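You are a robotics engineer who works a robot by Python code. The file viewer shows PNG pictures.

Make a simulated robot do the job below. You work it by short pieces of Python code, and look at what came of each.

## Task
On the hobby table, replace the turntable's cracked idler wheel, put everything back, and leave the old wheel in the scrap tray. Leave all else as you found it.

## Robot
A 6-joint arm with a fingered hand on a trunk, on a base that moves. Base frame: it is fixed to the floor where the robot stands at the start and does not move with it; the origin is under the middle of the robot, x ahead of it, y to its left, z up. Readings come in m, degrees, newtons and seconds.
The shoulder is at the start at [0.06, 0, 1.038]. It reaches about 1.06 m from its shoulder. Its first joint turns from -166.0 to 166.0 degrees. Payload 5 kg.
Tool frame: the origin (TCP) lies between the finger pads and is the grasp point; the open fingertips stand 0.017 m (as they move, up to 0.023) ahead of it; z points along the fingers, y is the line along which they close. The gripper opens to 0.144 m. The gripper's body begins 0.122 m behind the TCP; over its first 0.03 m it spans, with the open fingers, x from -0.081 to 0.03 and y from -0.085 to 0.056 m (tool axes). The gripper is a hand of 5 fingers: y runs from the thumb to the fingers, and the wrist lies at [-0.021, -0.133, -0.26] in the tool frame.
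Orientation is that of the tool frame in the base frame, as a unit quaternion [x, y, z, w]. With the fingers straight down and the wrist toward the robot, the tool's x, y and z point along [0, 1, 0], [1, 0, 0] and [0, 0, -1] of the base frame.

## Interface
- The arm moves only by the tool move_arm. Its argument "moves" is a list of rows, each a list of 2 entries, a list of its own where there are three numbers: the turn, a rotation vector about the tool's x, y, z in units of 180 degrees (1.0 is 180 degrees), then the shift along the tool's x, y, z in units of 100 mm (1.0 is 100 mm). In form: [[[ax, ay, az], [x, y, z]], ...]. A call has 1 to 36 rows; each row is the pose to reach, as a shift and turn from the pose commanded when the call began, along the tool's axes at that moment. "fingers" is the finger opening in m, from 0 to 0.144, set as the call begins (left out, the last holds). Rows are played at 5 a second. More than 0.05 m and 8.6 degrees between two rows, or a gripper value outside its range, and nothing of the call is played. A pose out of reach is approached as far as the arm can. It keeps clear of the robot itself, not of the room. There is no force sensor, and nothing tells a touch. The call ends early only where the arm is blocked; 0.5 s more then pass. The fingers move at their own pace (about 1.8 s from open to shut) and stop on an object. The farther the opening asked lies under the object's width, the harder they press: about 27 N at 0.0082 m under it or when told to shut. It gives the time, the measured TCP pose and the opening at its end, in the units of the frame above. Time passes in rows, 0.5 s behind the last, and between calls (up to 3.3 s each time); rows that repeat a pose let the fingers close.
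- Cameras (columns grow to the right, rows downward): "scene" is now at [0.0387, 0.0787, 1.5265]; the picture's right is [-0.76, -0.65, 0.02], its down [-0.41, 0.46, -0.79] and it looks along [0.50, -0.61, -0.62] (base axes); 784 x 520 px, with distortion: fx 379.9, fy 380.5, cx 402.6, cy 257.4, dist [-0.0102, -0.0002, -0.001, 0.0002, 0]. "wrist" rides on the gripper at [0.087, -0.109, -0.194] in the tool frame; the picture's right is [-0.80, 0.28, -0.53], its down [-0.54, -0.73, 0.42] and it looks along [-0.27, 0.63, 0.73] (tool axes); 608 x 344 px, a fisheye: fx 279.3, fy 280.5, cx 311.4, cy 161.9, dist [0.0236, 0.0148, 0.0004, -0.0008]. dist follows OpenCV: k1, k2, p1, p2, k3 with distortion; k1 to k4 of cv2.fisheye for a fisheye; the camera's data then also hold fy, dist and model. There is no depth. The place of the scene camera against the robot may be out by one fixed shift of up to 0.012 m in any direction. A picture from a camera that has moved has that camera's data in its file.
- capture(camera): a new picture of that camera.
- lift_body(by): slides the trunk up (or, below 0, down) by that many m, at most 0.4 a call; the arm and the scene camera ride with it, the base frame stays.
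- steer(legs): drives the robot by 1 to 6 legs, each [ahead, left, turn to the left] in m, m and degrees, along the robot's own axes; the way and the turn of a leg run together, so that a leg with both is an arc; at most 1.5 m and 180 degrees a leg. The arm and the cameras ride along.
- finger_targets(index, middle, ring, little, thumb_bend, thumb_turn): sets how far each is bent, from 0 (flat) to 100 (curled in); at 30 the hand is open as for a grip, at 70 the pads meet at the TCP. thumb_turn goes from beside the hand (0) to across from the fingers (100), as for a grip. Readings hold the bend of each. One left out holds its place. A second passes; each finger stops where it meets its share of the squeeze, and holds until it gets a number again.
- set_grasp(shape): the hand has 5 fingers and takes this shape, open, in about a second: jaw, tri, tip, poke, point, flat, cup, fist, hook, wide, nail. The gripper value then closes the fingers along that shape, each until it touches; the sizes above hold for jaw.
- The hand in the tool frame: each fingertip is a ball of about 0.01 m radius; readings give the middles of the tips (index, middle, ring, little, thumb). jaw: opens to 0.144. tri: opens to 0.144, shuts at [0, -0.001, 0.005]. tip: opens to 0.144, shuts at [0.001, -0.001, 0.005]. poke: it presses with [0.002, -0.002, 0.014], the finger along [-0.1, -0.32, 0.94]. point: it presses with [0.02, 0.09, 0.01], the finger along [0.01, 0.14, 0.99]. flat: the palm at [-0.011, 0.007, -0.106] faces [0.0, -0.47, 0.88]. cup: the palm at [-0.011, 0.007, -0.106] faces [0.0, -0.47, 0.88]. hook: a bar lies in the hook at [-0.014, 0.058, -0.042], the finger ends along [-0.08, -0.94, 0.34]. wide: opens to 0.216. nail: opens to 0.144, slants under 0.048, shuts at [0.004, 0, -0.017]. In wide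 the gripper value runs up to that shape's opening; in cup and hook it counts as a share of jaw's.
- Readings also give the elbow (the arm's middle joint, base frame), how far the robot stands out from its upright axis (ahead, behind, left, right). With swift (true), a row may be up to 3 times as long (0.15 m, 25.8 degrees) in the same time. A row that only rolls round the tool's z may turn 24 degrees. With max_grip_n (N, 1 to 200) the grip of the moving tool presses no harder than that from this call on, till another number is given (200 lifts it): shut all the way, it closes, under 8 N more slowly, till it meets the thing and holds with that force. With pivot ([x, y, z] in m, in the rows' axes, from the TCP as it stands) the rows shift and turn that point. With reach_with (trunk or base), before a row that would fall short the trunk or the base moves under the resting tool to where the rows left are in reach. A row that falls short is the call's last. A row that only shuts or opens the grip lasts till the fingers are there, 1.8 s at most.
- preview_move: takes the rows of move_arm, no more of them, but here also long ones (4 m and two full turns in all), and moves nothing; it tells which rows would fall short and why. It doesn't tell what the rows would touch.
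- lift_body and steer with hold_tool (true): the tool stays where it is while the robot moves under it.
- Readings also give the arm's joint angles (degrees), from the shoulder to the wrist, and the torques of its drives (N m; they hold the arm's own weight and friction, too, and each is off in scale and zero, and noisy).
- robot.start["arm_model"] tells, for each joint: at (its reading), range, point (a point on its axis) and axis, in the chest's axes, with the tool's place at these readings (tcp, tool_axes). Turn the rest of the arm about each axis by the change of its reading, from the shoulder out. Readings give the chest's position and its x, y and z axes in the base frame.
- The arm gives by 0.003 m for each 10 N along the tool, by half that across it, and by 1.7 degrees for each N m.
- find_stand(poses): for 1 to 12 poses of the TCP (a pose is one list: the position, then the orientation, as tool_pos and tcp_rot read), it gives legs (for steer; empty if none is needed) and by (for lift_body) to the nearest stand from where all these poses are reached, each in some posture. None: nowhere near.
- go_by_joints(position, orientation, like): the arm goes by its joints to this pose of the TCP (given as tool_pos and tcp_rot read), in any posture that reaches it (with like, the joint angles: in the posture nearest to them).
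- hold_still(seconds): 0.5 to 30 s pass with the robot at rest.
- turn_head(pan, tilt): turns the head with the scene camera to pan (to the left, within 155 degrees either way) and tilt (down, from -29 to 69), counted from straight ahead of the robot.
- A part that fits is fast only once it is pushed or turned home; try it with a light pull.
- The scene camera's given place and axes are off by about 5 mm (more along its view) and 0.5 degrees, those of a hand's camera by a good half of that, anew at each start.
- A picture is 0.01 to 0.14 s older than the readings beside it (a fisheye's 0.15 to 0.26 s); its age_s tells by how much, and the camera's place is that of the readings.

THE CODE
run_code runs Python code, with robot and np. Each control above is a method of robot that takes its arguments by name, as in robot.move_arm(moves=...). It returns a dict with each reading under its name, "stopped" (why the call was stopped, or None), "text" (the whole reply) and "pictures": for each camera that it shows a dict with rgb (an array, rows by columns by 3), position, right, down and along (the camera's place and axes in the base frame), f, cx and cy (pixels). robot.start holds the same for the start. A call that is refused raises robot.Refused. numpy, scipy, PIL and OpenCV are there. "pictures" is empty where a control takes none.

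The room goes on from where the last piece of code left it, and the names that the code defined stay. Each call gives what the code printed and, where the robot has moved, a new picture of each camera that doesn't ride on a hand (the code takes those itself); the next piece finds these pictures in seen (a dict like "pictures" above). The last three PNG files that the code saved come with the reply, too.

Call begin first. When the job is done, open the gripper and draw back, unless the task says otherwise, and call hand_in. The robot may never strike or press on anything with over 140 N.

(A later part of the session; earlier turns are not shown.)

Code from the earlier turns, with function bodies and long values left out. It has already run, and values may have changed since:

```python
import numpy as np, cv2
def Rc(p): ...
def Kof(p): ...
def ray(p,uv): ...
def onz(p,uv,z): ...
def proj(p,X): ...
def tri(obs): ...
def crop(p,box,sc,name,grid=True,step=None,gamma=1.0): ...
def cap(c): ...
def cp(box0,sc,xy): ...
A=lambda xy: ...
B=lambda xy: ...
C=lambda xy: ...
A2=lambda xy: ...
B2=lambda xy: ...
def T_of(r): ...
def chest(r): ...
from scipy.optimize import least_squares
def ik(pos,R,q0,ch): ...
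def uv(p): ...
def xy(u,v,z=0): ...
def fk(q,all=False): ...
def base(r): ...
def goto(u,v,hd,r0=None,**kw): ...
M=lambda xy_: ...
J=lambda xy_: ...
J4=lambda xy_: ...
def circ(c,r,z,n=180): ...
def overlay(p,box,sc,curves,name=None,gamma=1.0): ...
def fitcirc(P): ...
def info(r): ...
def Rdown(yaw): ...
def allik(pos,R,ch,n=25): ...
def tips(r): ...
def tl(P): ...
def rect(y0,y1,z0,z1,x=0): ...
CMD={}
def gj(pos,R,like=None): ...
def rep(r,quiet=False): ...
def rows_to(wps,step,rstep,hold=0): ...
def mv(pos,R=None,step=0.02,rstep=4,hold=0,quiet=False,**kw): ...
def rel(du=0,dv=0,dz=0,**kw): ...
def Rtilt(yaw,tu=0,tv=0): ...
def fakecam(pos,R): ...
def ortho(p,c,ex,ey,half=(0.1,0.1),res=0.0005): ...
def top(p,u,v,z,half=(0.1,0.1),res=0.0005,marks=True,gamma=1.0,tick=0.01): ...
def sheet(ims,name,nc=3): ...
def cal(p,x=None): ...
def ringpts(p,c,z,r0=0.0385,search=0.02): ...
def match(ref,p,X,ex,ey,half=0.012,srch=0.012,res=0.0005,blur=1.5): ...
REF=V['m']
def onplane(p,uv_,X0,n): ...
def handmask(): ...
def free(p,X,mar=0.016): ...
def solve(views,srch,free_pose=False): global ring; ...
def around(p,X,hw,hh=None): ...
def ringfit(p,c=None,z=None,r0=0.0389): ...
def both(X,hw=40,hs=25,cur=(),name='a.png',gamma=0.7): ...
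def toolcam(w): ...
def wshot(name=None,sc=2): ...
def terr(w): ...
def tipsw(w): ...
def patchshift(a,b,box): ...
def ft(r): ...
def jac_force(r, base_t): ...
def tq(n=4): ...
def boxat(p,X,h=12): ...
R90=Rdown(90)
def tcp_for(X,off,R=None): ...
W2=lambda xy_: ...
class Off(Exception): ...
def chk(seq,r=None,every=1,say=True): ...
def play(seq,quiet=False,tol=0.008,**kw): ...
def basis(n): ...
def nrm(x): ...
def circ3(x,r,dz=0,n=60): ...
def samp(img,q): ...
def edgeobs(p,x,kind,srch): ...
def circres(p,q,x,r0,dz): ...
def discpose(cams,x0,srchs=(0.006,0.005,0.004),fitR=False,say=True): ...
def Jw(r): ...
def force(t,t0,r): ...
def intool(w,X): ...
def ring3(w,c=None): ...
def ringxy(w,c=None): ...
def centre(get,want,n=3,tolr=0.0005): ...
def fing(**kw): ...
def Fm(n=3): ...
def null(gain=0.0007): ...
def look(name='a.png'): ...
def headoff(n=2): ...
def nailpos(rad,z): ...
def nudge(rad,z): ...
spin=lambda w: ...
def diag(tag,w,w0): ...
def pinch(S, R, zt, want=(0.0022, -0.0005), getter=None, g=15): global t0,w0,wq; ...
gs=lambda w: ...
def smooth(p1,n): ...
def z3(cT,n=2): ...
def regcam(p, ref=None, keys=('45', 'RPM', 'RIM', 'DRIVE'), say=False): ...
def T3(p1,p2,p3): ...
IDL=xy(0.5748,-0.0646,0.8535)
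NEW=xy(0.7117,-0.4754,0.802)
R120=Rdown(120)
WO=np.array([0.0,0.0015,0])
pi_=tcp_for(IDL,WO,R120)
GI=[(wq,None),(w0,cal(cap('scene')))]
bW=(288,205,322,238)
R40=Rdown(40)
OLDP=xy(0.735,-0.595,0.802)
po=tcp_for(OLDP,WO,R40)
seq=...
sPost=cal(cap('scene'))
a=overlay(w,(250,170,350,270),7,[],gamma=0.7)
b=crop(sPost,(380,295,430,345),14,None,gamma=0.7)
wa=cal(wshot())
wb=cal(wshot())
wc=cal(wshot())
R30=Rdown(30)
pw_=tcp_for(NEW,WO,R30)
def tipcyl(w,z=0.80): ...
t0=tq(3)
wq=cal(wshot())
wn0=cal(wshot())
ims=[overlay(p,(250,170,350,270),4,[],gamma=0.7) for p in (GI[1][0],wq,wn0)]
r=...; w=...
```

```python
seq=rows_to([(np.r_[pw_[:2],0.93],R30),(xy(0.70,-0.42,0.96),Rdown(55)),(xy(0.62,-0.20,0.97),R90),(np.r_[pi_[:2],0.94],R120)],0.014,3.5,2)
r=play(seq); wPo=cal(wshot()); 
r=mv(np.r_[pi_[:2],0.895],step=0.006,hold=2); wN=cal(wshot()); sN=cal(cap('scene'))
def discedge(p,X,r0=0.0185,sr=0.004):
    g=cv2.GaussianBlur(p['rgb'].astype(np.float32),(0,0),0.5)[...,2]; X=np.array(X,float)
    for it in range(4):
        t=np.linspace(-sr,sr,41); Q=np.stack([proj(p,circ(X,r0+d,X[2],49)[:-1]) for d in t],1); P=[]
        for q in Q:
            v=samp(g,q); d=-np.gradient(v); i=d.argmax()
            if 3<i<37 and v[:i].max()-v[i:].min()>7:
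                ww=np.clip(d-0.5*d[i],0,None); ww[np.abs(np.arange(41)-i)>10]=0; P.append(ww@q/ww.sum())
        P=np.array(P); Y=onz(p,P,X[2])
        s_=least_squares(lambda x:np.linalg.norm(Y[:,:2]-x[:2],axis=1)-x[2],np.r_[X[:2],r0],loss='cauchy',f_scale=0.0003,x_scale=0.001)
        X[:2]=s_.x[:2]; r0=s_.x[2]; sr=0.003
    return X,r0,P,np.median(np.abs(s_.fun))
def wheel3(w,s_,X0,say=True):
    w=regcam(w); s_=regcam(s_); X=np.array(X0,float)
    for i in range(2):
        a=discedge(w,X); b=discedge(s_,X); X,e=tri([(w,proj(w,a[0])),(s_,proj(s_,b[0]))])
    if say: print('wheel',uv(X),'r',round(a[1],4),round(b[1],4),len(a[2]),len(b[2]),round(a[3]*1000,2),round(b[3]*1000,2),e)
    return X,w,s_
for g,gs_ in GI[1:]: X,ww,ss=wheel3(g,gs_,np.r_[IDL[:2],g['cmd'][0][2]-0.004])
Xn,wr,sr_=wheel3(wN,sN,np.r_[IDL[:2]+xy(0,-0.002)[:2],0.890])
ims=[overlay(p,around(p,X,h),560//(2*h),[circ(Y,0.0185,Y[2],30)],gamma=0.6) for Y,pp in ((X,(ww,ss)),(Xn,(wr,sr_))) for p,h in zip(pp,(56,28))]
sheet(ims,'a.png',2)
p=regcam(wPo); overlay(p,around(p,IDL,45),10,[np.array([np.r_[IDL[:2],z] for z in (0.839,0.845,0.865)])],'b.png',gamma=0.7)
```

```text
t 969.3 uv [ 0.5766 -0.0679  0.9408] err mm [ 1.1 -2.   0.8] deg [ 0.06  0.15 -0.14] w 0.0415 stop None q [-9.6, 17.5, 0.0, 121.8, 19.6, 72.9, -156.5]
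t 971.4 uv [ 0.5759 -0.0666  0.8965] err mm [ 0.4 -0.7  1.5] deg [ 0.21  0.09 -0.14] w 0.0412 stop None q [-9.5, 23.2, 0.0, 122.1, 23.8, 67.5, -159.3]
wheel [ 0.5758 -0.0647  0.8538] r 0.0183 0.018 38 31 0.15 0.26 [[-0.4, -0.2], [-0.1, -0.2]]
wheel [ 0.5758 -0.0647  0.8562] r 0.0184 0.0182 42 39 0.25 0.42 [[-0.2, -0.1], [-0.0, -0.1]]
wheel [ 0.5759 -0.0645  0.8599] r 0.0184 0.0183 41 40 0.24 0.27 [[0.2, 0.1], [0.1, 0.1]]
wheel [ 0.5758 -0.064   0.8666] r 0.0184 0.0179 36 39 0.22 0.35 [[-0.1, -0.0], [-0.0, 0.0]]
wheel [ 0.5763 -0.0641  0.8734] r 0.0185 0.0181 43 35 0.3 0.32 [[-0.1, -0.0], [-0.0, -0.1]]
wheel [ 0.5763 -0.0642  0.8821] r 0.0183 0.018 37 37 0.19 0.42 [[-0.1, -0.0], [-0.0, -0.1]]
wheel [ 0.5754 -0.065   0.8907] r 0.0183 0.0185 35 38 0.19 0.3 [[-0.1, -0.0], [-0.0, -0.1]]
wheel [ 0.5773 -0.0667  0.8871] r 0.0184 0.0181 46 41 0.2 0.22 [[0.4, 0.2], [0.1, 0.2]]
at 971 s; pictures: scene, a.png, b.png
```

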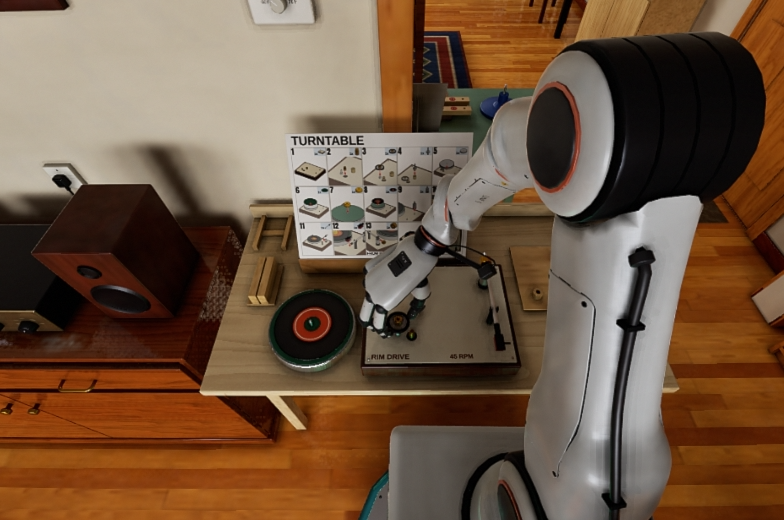

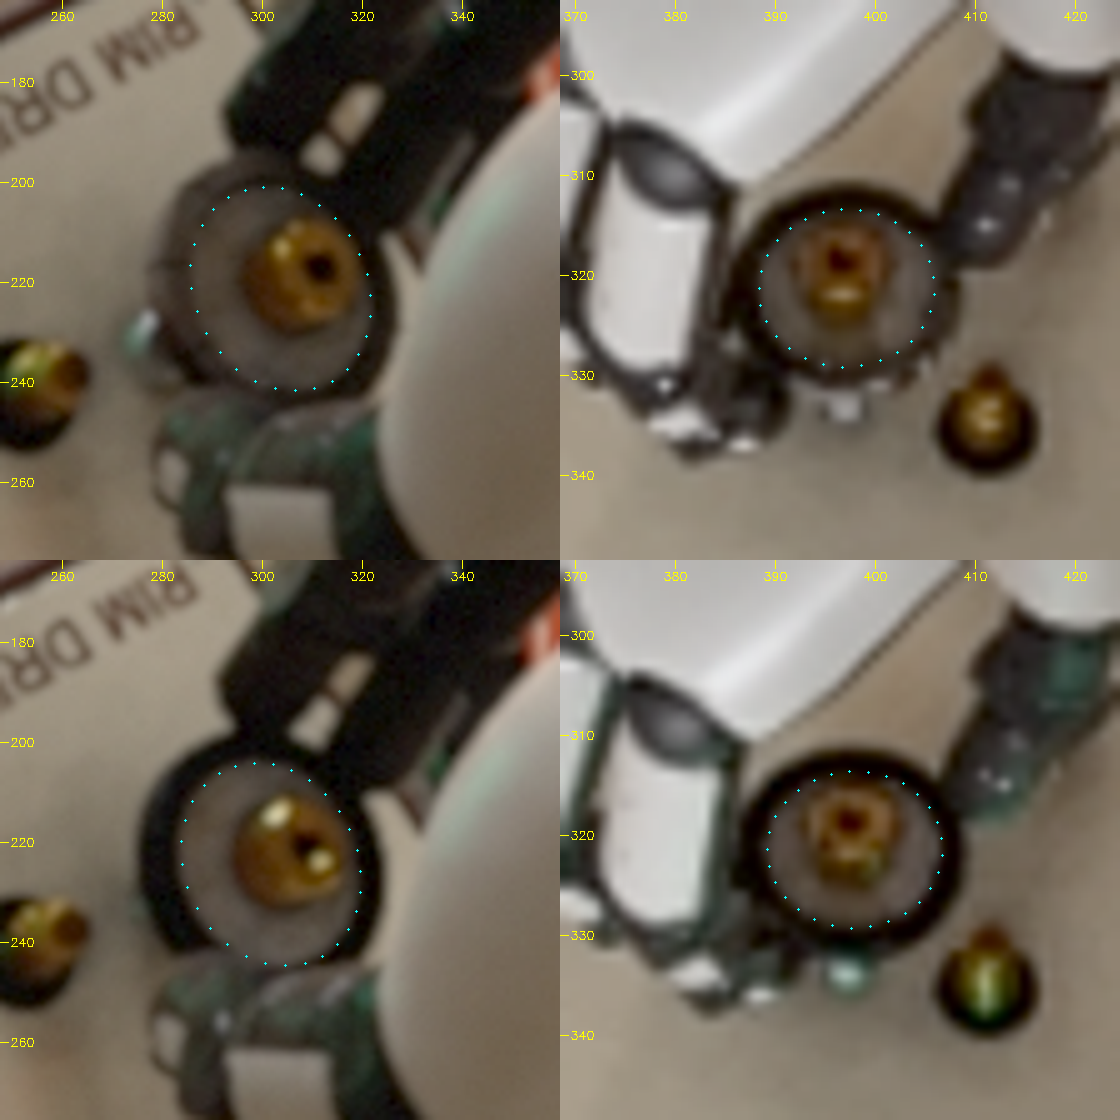

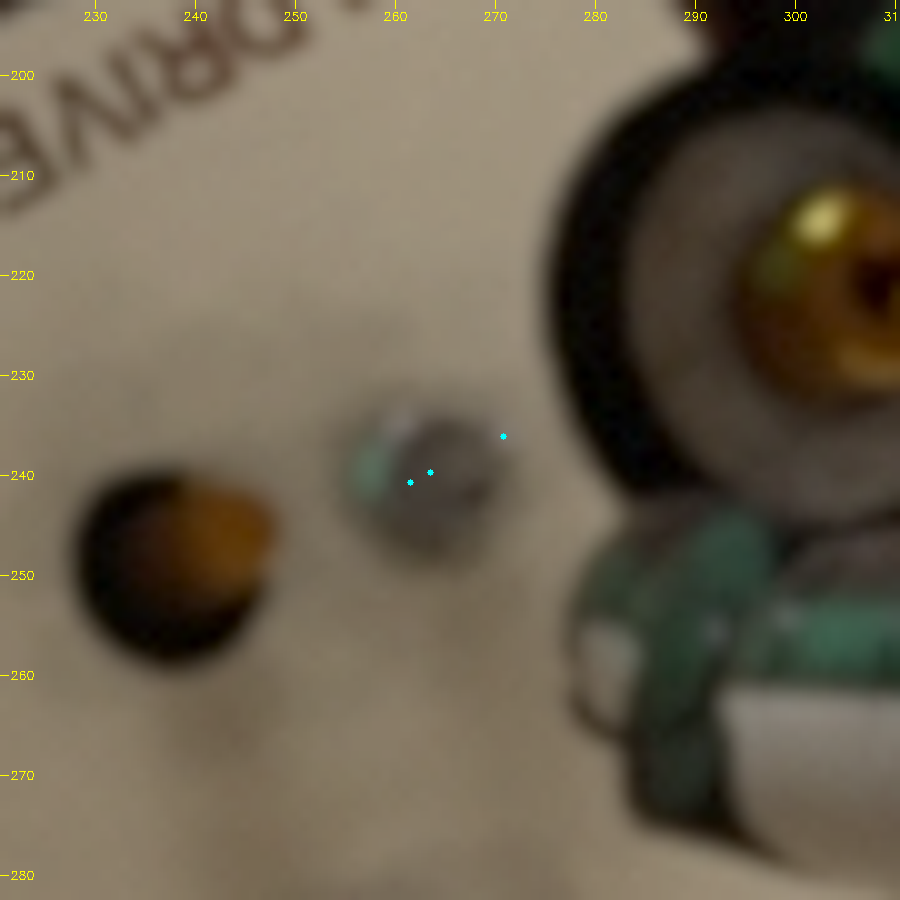

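```python
import inspect
print(CMD, uv(CMD['p']))
```

```text
{'p': array([ 0.5311, -0.2313,  0.895 ]), 'R': Rotation.from_matrix(array([[-0.9744, -0.225 ,  0.    ],
                            [-0.225 ,  0.9744,  0.    ],
                            [-0.    ,  0.    , -1.    ]]))} [ 0.5756 -0.0659  0.895 ]
at 971 s; pictures: none, as the robot has not moved
```

```python
TG=xy(0.5758,-0.0646,0.8537)
w,s_=both(xy(0.5773,-0.0667,0.880),hw=60,hs=30,name='a.png')
X,w2,s2=wheel3(w,s_,xy(0.5773,-0.0667,0.8871))
print(uv(X)-uv(TG), uv(w['tool'][0]), uv(CMD['p']))
crop(w,(0,0,608,344),2,'b.png')
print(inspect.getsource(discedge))
print(GI.__class__, len(GI))
```

```text
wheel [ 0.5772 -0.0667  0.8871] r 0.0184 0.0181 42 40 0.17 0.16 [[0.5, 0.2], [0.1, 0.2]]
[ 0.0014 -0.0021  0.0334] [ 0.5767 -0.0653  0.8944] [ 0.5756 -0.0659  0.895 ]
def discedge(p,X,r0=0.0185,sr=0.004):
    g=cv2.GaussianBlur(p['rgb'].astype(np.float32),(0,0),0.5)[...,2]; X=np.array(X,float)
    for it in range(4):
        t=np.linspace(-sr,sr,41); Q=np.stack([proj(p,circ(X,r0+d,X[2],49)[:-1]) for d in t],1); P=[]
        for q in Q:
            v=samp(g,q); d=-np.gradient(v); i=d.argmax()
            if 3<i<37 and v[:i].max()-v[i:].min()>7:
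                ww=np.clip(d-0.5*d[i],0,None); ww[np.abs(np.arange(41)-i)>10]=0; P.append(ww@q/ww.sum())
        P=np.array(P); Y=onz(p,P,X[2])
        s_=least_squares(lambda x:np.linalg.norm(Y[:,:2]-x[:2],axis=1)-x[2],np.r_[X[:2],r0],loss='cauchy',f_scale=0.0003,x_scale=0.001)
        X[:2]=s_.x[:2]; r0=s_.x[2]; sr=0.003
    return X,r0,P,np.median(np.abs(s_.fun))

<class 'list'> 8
at 971 s; pictures: a.png, b.png
```

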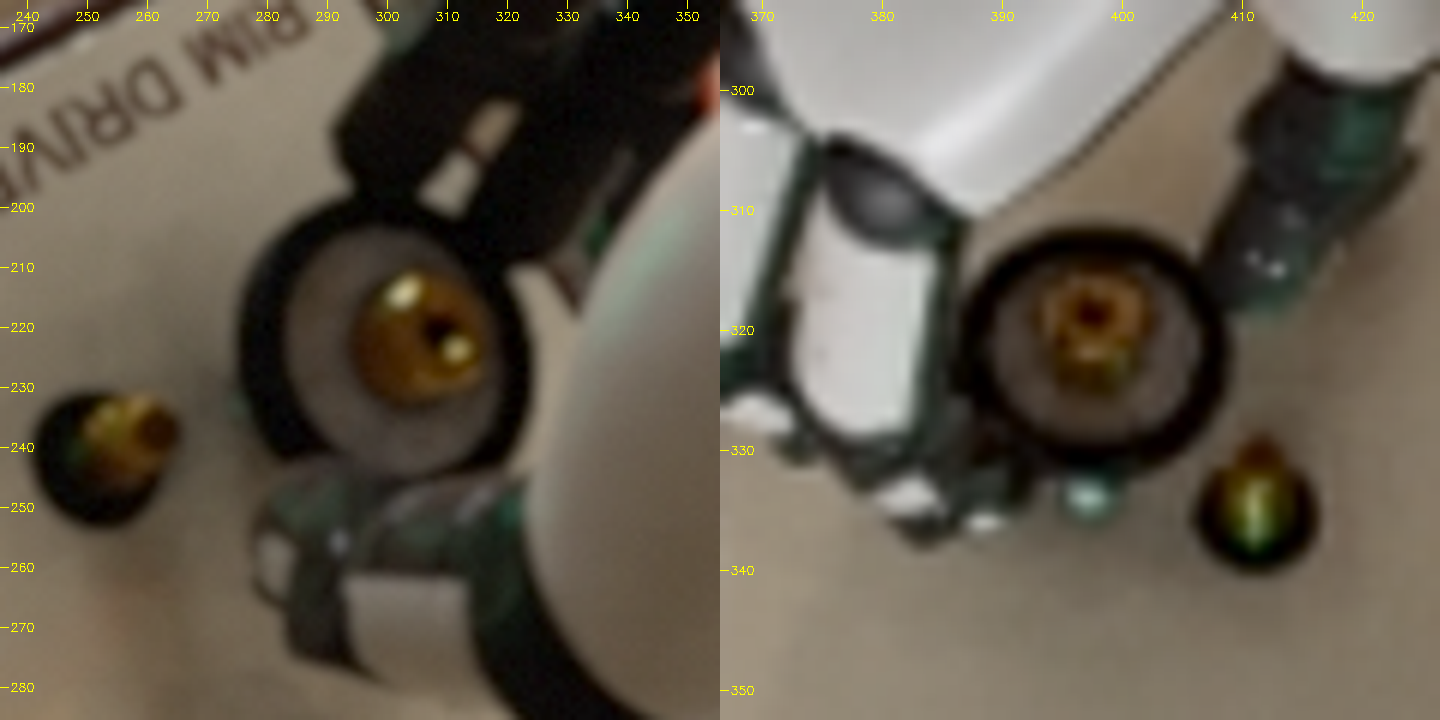

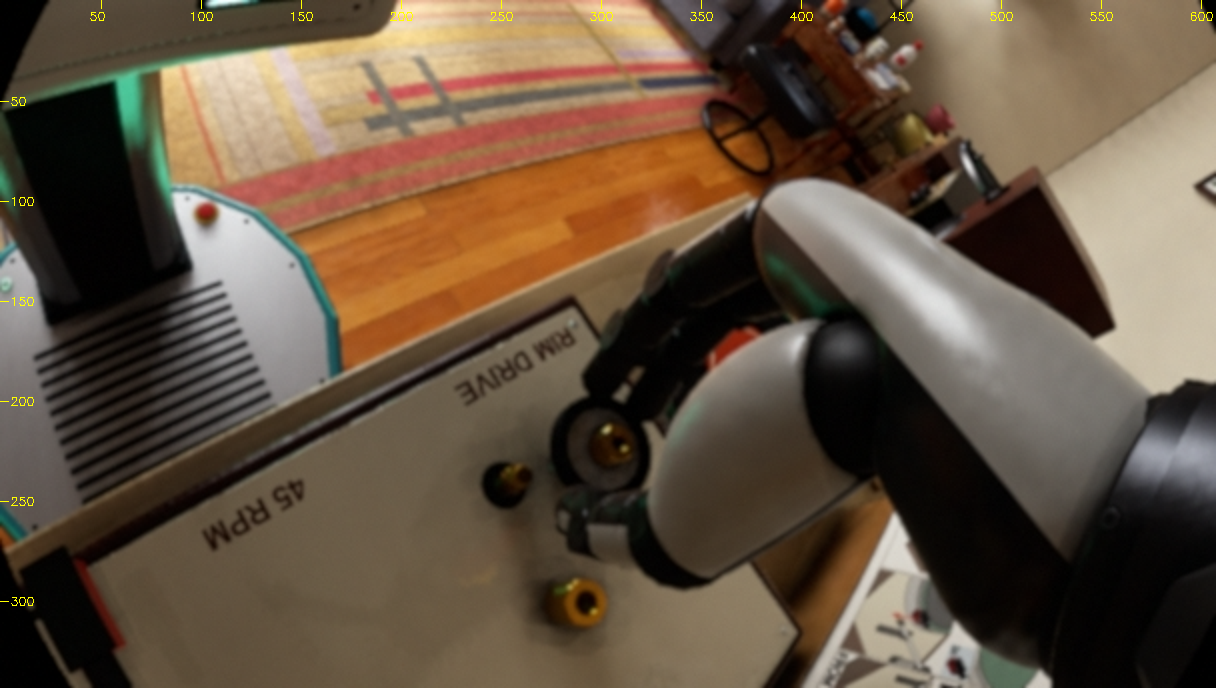

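```python
rel(-0.0014,0.0021,-0.004,step=0.002,quiet=True)
rel(0,0,-0.005,step=0.002,hold=1,quiet=True)
w,s_=both(xy(0.5758,-0.0646,0.872),hw=60,hs=30,name='a.png')
X,w2,s2=wheel3(w,s_,xy(0.5758,-0.0646,0.878))
print((uv(X)-uv(TG))*1000, uv(w['tool'][0]), uv(CMD['p']))
t0=tq(4)
```

```text
wheel [ 0.5752 -0.0637  0.8769] r 0.0185 0.0182 40 39 0.2 0.23 [[0.0, 0.0], [0.0, -0.0]]
[-0.5693  0.8874 23.249 ] [ 0.574  -0.0637  0.8858] [ 0.5741 -0.0638  0.886 ]
at 976 s; pictures: scene, a.png
```

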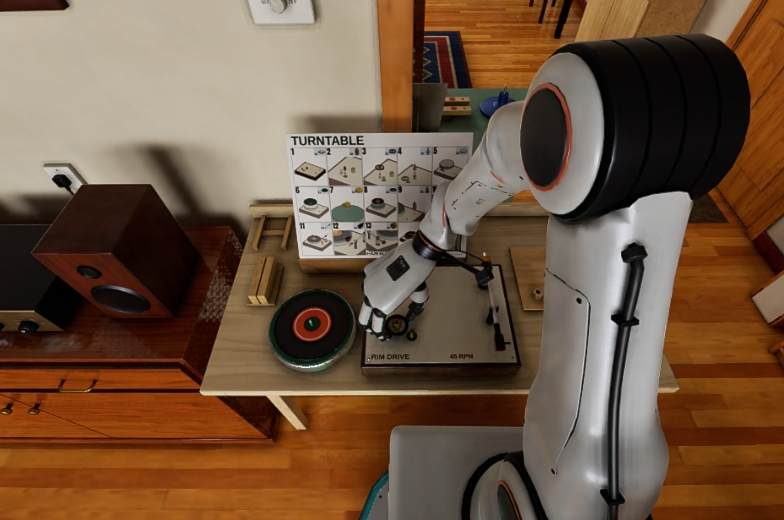

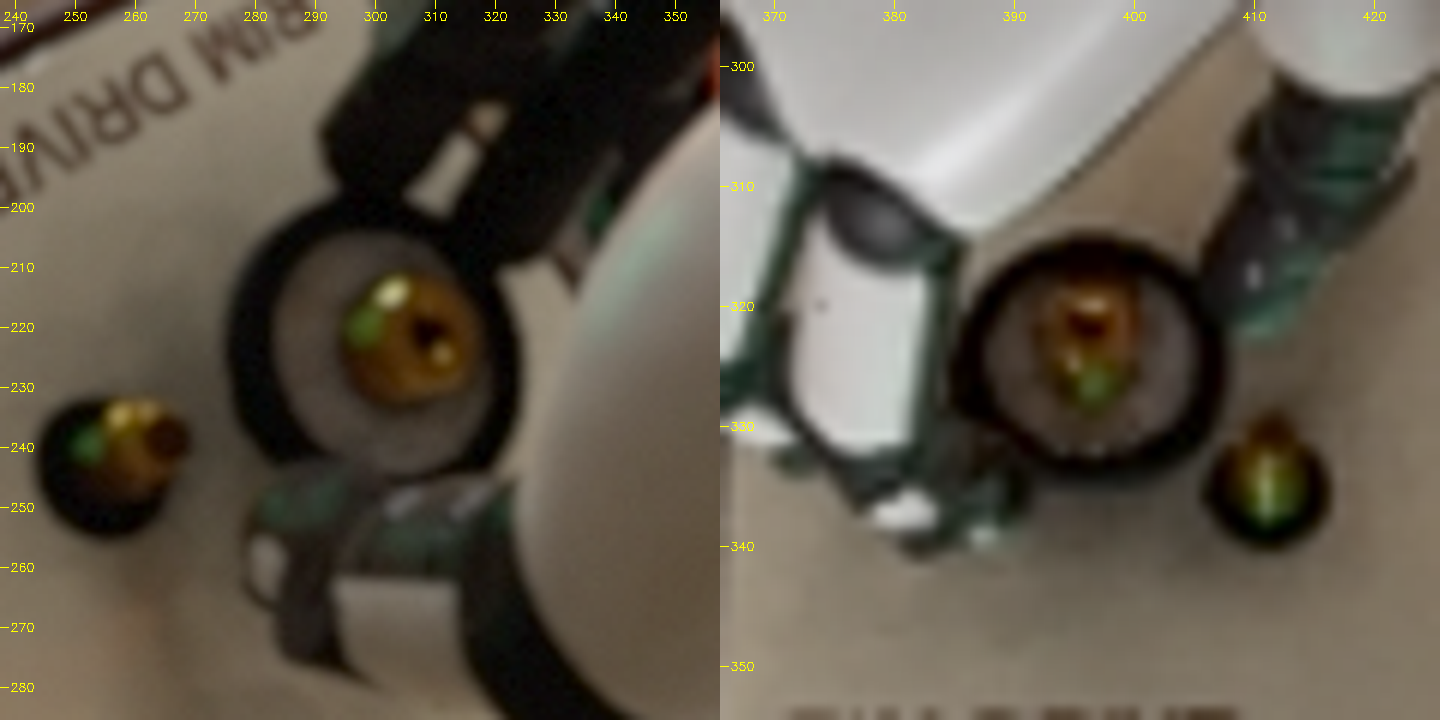

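```python
rel(0.0005,-0.0008,-0.001,step=0.002,quiet=True)
for k in range(4):
    w=cal(wshot()); s_=cal(cap('scene'))
    X,w2,s2=wheel3(w,s_,xy(0.5758,-0.0646,CMD['p'][2]-0.009),say=False)
    F=Fm(2)
    print(round(CMD['p'][2],4),((uv(X)-uv(TG))*1000).round(1),'tool',uv(w['tool'][0]),'F',F.round(1),'disc-tool',round((X[2]-w['tool'][0][2])*1000,1))
    if F[2]>4 or k==3: break
    rel(0,0,-0.002,step=0.002,quiet=True)
w,s_=both(xy(0.5758,-0.0646,0.868),hw=60,hs=30,name='a.png')
```

```text
0.885 [-0.9  0.1 24.4] tool [ 0.575  -0.0649  0.8841] F [-0.   0.1 -0.4] disc-tool -6.0
0.883 [-0.   0.5 20. ] tool [ 0.5753 -0.064   0.8814] F [-0.2  0.  -0.2] disc-tool -7.6
0.881 [ 0.6  0.  18.7] tool [ 0.5746 -0.063   0.8801] F [-0.5 -0.4 -0.1] disc-tool -7.7
0.879 [ 0.5  0.1 18.2] tool [ 0.575  -0.0638  0.8794] F [-0.7 -0.3  1.6] disc-tool -7.5
at 984 s; pictures: scene, a.png
```

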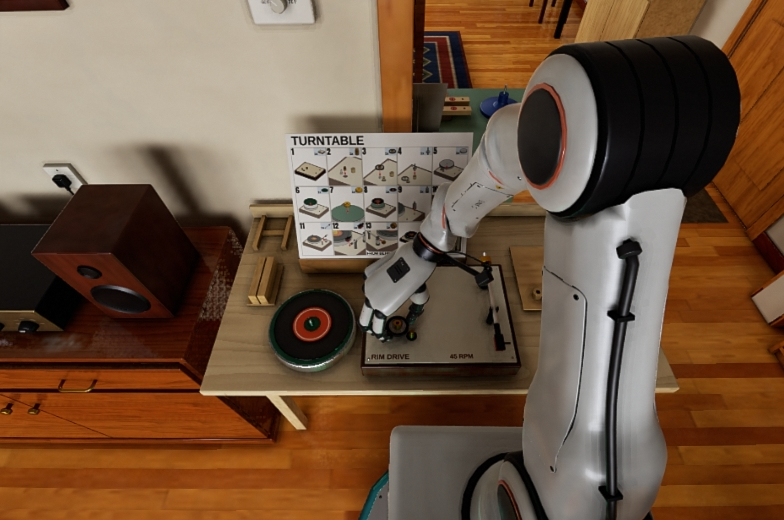

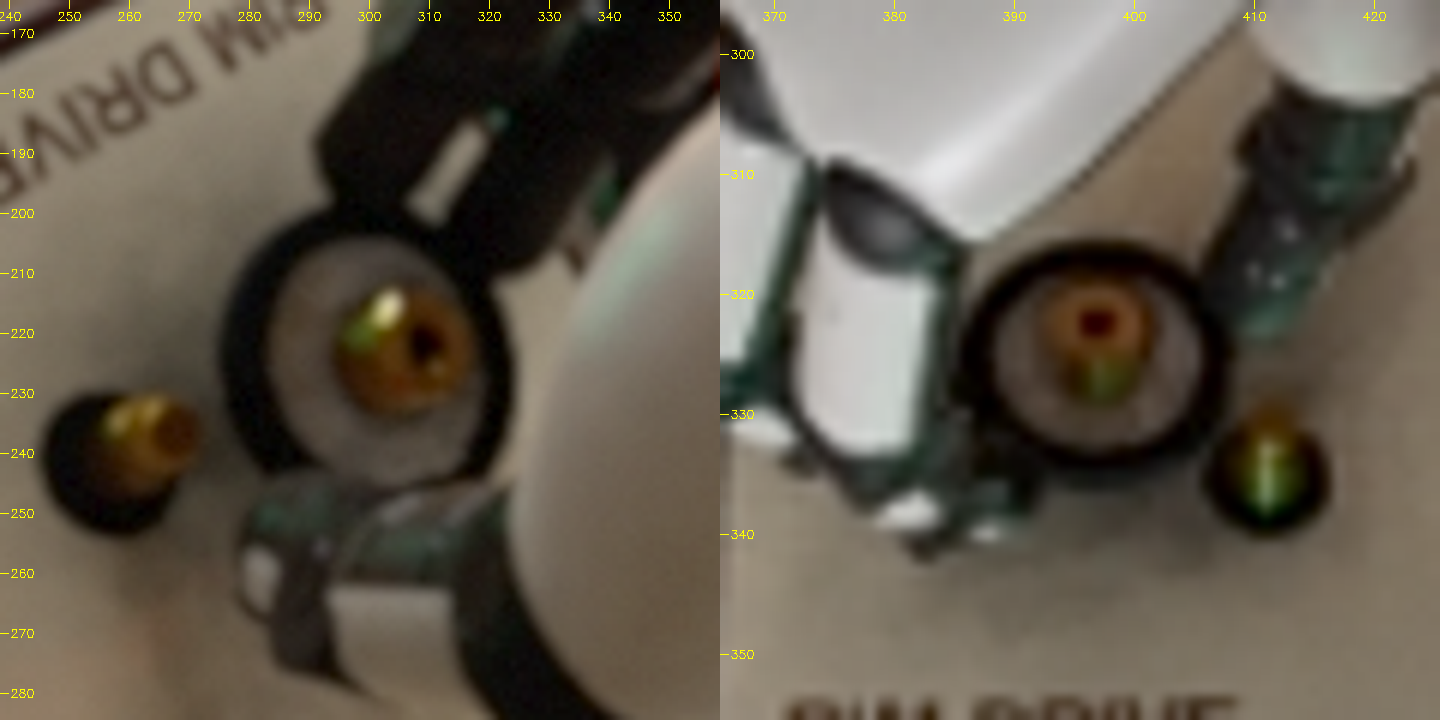

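```python
def st(say=True):
    global w,s_,X
    w=cal(wshot()); s_=cal(cap('scene'))
    X,w2,s2=wheel3(w,s_,xy(0.5758,-0.0646,max(CMD['p'][2]-0.008,0.8537)),say=False)
    F=Fm(2)
    print(uv(CMD['p']),((uv(X)-uv(TG))*1000).round(1),'tool',uv(w['tool'][0]),'F',F.round(1),'disc in tool',(intool(w,X)*1000).round(1))
    return F
F=st()
rel(0,0,-0.001,step=0.002,quiet=True); F=st()
if F[2]<3.5:
    rel(0,0,-0.001,step=0.002,quiet=True); F=st()
w,s_=both(xy(0.5758,-0.0646,0.868),hw=60,hs=30,name='a.png')
```

```text
[ 0.5746 -0.0646  0.879 ] [ 0.1  0.1 17.8] tool [ 0.5751 -0.0638  0.8794] F [-0.6 -0.5  2.1] disc in tool [-0.4 -1.1  7.9]
[ 0.5746 -0.0646  0.878 ] [ 0.  -0.1 16.2] tool [ 0.5738 -0.0622  0.8776] F [-1.4 -0.1  1.2] disc in tool [-0.6 -3.2  7.7]
[ 0.5746 -0.0646  0.877 ] [-0.3 -0.3 15.7] tool [ 0.5737 -0.0625  0.8772] F [-0.9  0.3  0.2] disc in tool [-0.3 -3.   7.8]
at 989 s; pictures: scene, a.png
```

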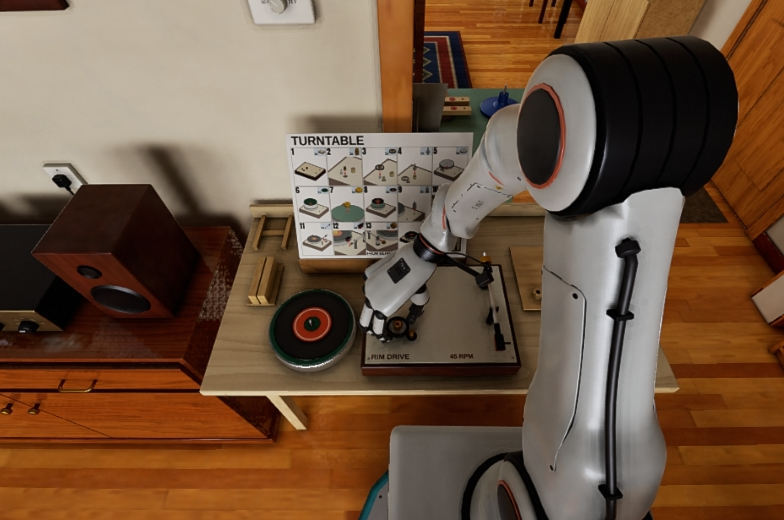

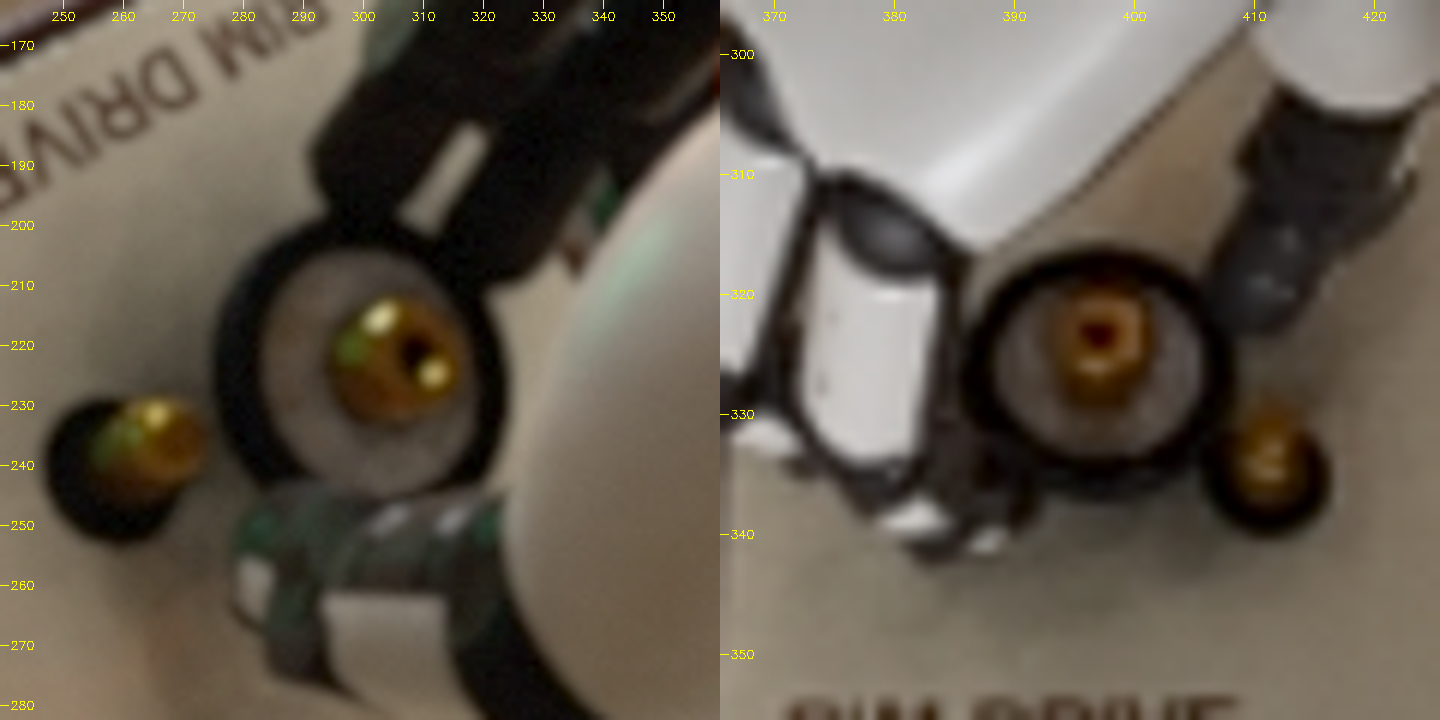

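```python
for k in range(8):
    rel(0,0,-0.002,step=0.002,quiet=True); F=st()
    if F[2]>4: break
w,s_=both(xy(0.5758,-0.0646,0.856),hw=60,hs=30,name='a.png')
```

```text
[ 0.5746 -0.0646  0.875 ] [-0.  -0.2 14.2] tool [ 0.5744 -0.0646  0.8761] F [-0.7  0.2  0.2] disc in tool [-1.1 -0.9  8.2]
[ 0.5746 -0.0646  0.873 ] [-0.3 -0.5 11.6] tool [ 0.5752 -0.064   0.8731] F [-0.9 -0.4  0.2] disc in tool [ 0.3 -1.1  7.9]
[ 0.5746 -0.0646  0.871 ] [-0.7 -0.3 10.7] tool [ 0.5756 -0.0644  0.8714] F [-2.5  0.   1.5] disc in tool [ 0.7 -0.2  7. ]
[ 0.5746 -0.0646  0.869 ] [-0.2 -0.2  8.3] tool [ 0.5742 -0.0648  0.8697] F [-2.4  0.2  2.3] disc in tool [-1.2 -0.7  7.7]
[ 0.5746 -0.0646  0.867 ] [-0.2  0.2  6.2] tool [ 0.5748 -0.0646  0.8682] F [-0.7 -1.4  1.4] disc in tool [-0.8 -0.3  8.3]
[ 0.5746 -0.0646  0.865 ] [-0.6 -0.   4.1] tool [ 0.5742 -0.0643  0.866 ] F [-2.1  0.2  1.7] disc in tool [-0.7 -0.8  8.2]
[ 0.5746 -0.0646  0.863 ] [-0.7 -0.   2.4] tool [ 0.5749 -0.064   0.8629] F [-2.3 -0.9  2.9] disc in tool [ 0.2 -0.7  6.8]
[ 0.5746 -0.0646  0.861 ] [-0.9 -0.1  1. ] tool [ 0.574  -0.0653  0.8614] F [-2.8 -0.1  3.1] disc in tool [-1.1  0.   6.7]
at 1006 s; pictures: scene, a.png
```

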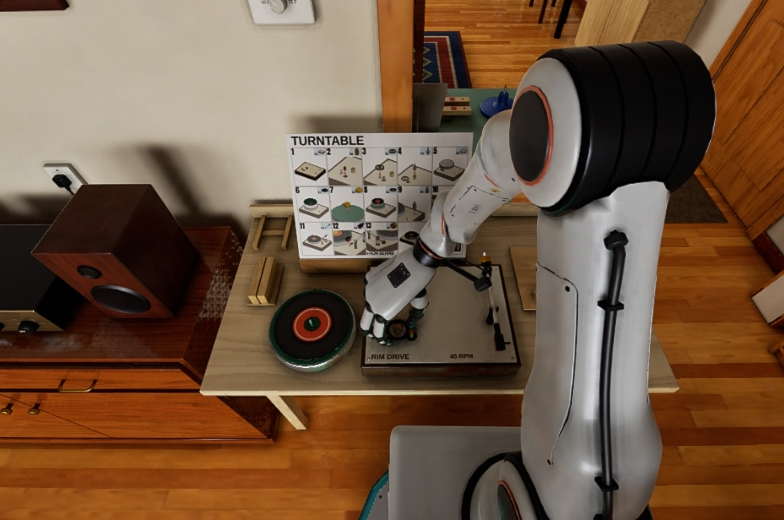

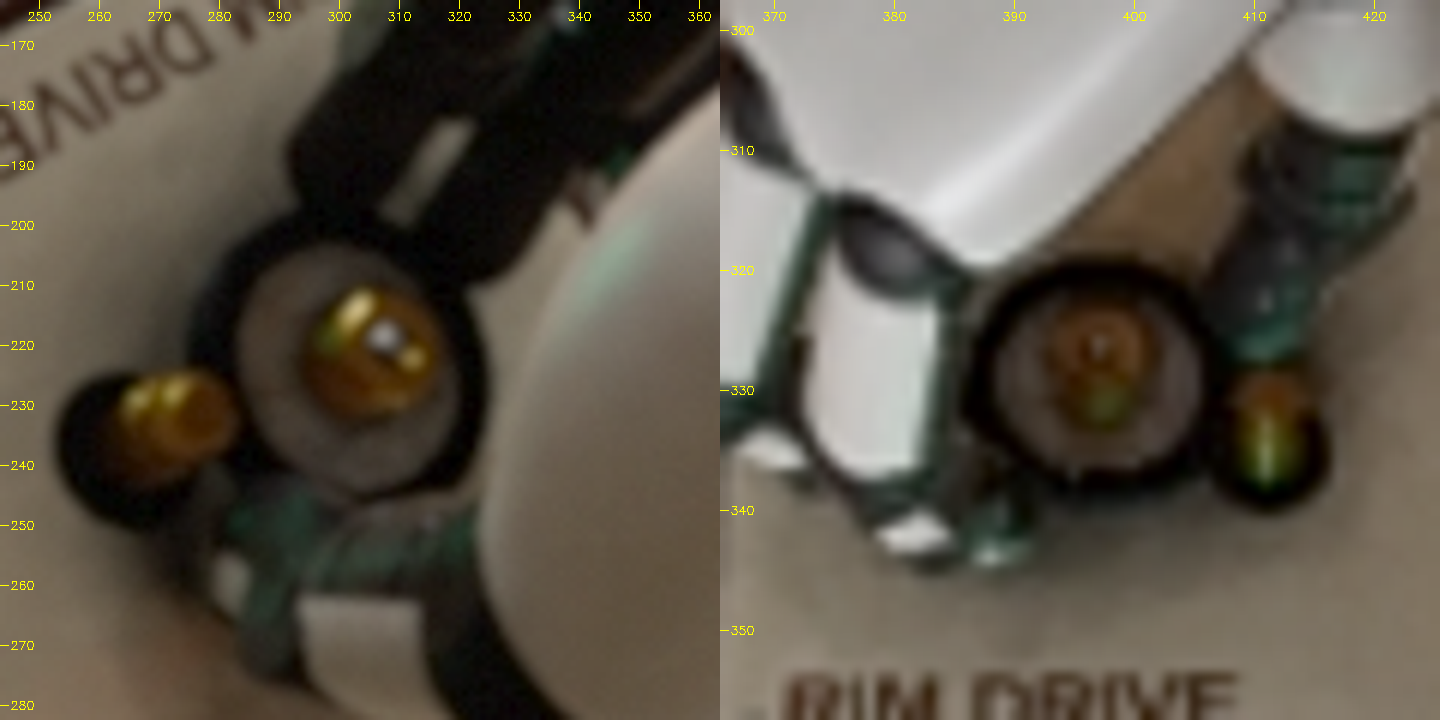

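```python
rel(0.0006,0,-0.0015,step=0.002,quiet=True); F=st()
if F[2]<6:
    rel(0,0,-0.001,step=0.002,quiet=True); F=st()
w,s_=both(xy(0.5758,-0.0646,0.856),hw=60,hs=30,name='a.png')
```

```text
[ 0.5752 -0.0646  0.8595] [-0.6 -0.1  0.8] tool [ 0.575  -0.0653  0.8624] F [-2.5  0.3  4.6] disc in tool [-0.5  0.5  7.9]
[ 0.5752 -0.0646  0.8585] [-0.3  0.3  0.4] tool [ 0.5751 -0.065   0.8621] F [-3.  -1.3  5.6] disc in tool [-0.6  0.4  8. ]
at 1009 s; pictures: scene, a.png
```

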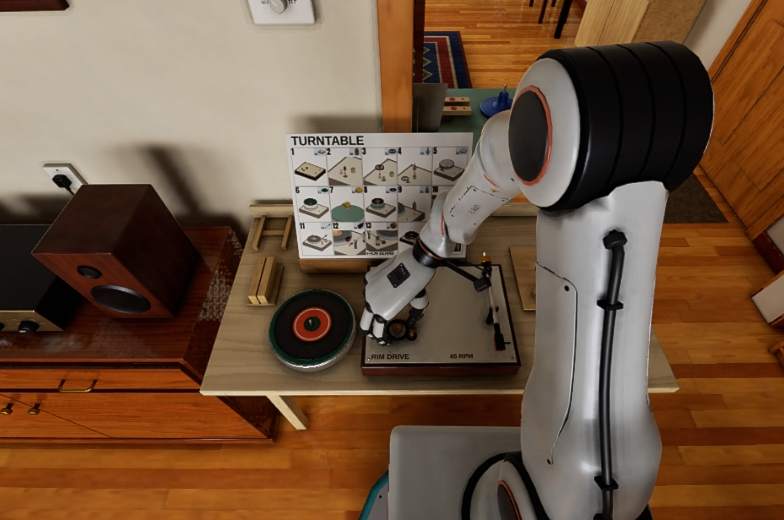

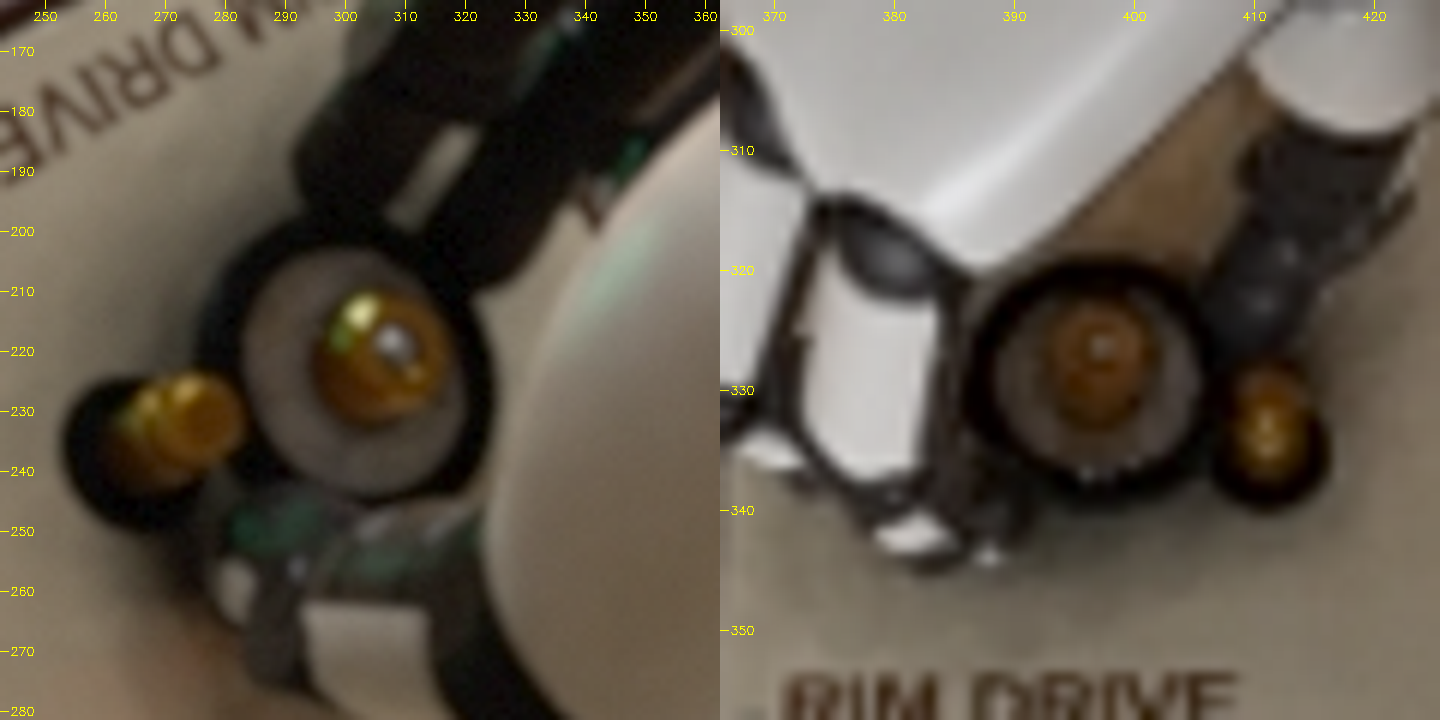

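```python
rel(0,0,0.0015,step=0.002,quiet=True)
r=mv(CMD['p'],hold=4,fingers=0.056,quiet=True)
rel(0,0,0.012,step=0.003,quiet=True)
rel(0,0,0.035,step=0.008,hold=1,quiet=True)
w,s_=both(xy(0.5758,-0.0646,0.856),hw=40,hs=20,name='a.png')
X,w2,s2=wheel3(w,s_,TG); print((uv(X)-uv(TG))*1000)
for g in GI:
    print(type(g), len(g), [ (uv(x['tool'][0]) if isinstance(x,dict) and 'tool' in x else type(x)) for x in g])
```

```text
wheel [ 0.5757 -0.0643  0.8539] r 0.0187 0.0185 46 47 0.21 0.25 [[-0.1, -0.0], [-0.0, -0.0]]
[-0.1237  0.3324  0.2232]
<class 'tuple'> 2 [array([ 0.5761, -0.0657,  0.8581]), <class 'NoneType'>]
<class 'tuple'> 2 [array([ 0.5768, -0.0661,  0.8583]), <class 'dict'>]
<class 'tuple'> 2 [array([ 0.5768, -0.0653,  0.8614]), <class 'dict'>]
<class 'tuple'> 2 [array([ 0.576 , -0.0644,  0.8646]), <class 'dict'>]
<class 'tuple'> 2 [array([ 0.577 , -0.0657,  0.8718]), <class 'dict'>]
<class 'tuple'> 2 [array([ 0.5764, -0.0643,  0.8781]), <class 'dict'>]
<class 'tuple'> 2 [array([ 0.5773, -0.0658,  0.8865]), <class 'dict'>]
<class 'tuple'> 2 [array([ 0.5764, -0.0657,  0.8951]), <class 'dict'>]
at 1014 s; pictures: scene, a.png
```

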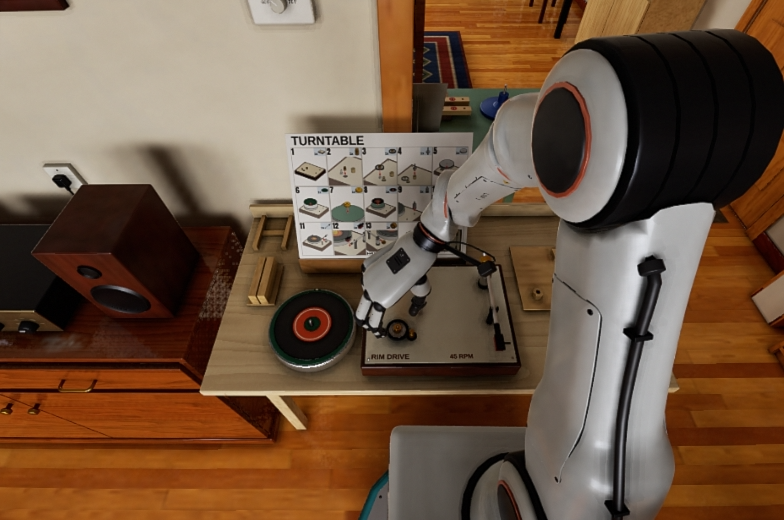

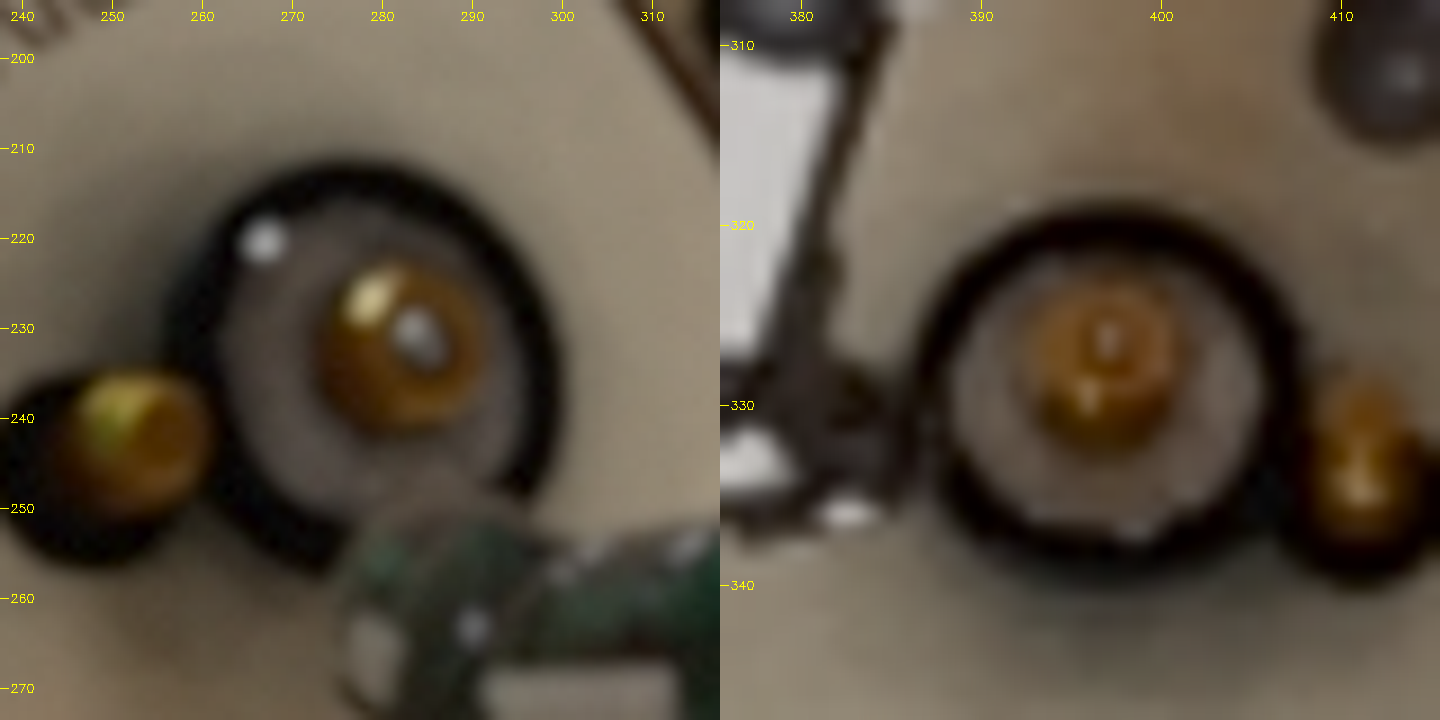

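```python
import os,glob
rel(0,0,0.05,quiet=True)
print(os.getcwd(),sorted(glob.glob('*.png')))
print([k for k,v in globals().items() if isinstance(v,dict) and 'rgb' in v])
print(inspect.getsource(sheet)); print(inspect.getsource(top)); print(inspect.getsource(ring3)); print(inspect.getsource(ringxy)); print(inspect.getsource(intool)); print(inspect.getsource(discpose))
```

```text
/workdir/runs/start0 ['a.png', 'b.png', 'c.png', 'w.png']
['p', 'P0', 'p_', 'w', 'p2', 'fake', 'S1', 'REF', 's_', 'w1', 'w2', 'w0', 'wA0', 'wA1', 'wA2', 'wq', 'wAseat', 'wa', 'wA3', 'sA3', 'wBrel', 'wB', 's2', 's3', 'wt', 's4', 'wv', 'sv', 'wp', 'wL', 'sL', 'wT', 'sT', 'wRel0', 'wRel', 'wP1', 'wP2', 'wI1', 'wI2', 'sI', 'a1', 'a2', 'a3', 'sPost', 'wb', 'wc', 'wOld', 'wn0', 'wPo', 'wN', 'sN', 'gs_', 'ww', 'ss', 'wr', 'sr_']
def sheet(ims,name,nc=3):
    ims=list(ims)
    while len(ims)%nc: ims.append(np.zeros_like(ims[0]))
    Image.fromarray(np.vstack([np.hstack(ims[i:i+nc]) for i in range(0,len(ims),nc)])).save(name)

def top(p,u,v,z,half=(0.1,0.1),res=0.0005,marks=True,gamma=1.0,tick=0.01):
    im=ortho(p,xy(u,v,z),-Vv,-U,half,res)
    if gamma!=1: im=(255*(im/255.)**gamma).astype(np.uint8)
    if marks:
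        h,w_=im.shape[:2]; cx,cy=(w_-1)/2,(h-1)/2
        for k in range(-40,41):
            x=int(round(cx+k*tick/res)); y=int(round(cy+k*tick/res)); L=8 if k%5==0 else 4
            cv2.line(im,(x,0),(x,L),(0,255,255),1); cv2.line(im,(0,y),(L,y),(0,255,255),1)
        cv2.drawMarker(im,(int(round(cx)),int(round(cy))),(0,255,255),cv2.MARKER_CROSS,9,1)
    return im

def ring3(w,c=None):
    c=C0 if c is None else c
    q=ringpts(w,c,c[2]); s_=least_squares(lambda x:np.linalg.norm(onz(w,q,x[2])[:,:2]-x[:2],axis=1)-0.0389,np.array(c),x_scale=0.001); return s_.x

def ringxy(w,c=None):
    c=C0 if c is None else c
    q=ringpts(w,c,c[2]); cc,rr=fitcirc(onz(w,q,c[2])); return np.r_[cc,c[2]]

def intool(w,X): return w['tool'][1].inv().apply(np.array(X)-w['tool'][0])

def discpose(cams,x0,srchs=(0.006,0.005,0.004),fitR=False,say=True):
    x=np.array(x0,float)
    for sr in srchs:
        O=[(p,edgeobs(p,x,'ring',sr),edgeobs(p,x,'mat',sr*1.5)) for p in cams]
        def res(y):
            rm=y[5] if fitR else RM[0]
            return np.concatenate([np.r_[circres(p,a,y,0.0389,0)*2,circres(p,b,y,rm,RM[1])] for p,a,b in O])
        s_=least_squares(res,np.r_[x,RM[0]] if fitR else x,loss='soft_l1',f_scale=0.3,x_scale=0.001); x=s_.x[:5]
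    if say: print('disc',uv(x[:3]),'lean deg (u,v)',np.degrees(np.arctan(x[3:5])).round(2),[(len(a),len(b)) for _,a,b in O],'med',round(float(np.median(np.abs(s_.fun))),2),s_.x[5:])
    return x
at 1015 s; pictures: scene
```

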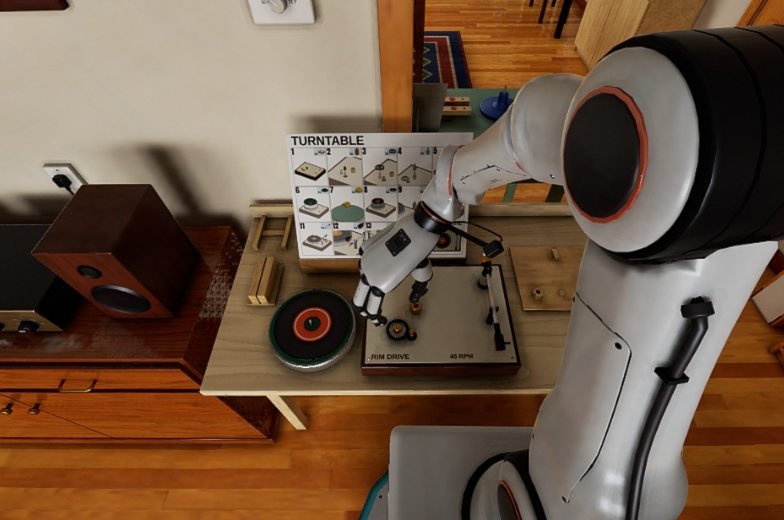

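```python
names=['p','P0','p_','p2','S1','REF','w1','w2','w0','wA0','wa','wb','wc','wv','wp','wt']
ims=[]
for n in names:
    im=cv2.resize(globals()[n]['rgb'],(392,260)).copy(); cv2.putText(im,n,(5,20),0,0.7,(255,255,0),2); ims.append(im)
sheet(ims,'a.png',4)
crop(REF,(280,125,480,265),7,'b.png')
```

```text
at 1015 s; pictures: a.png, b.png
```

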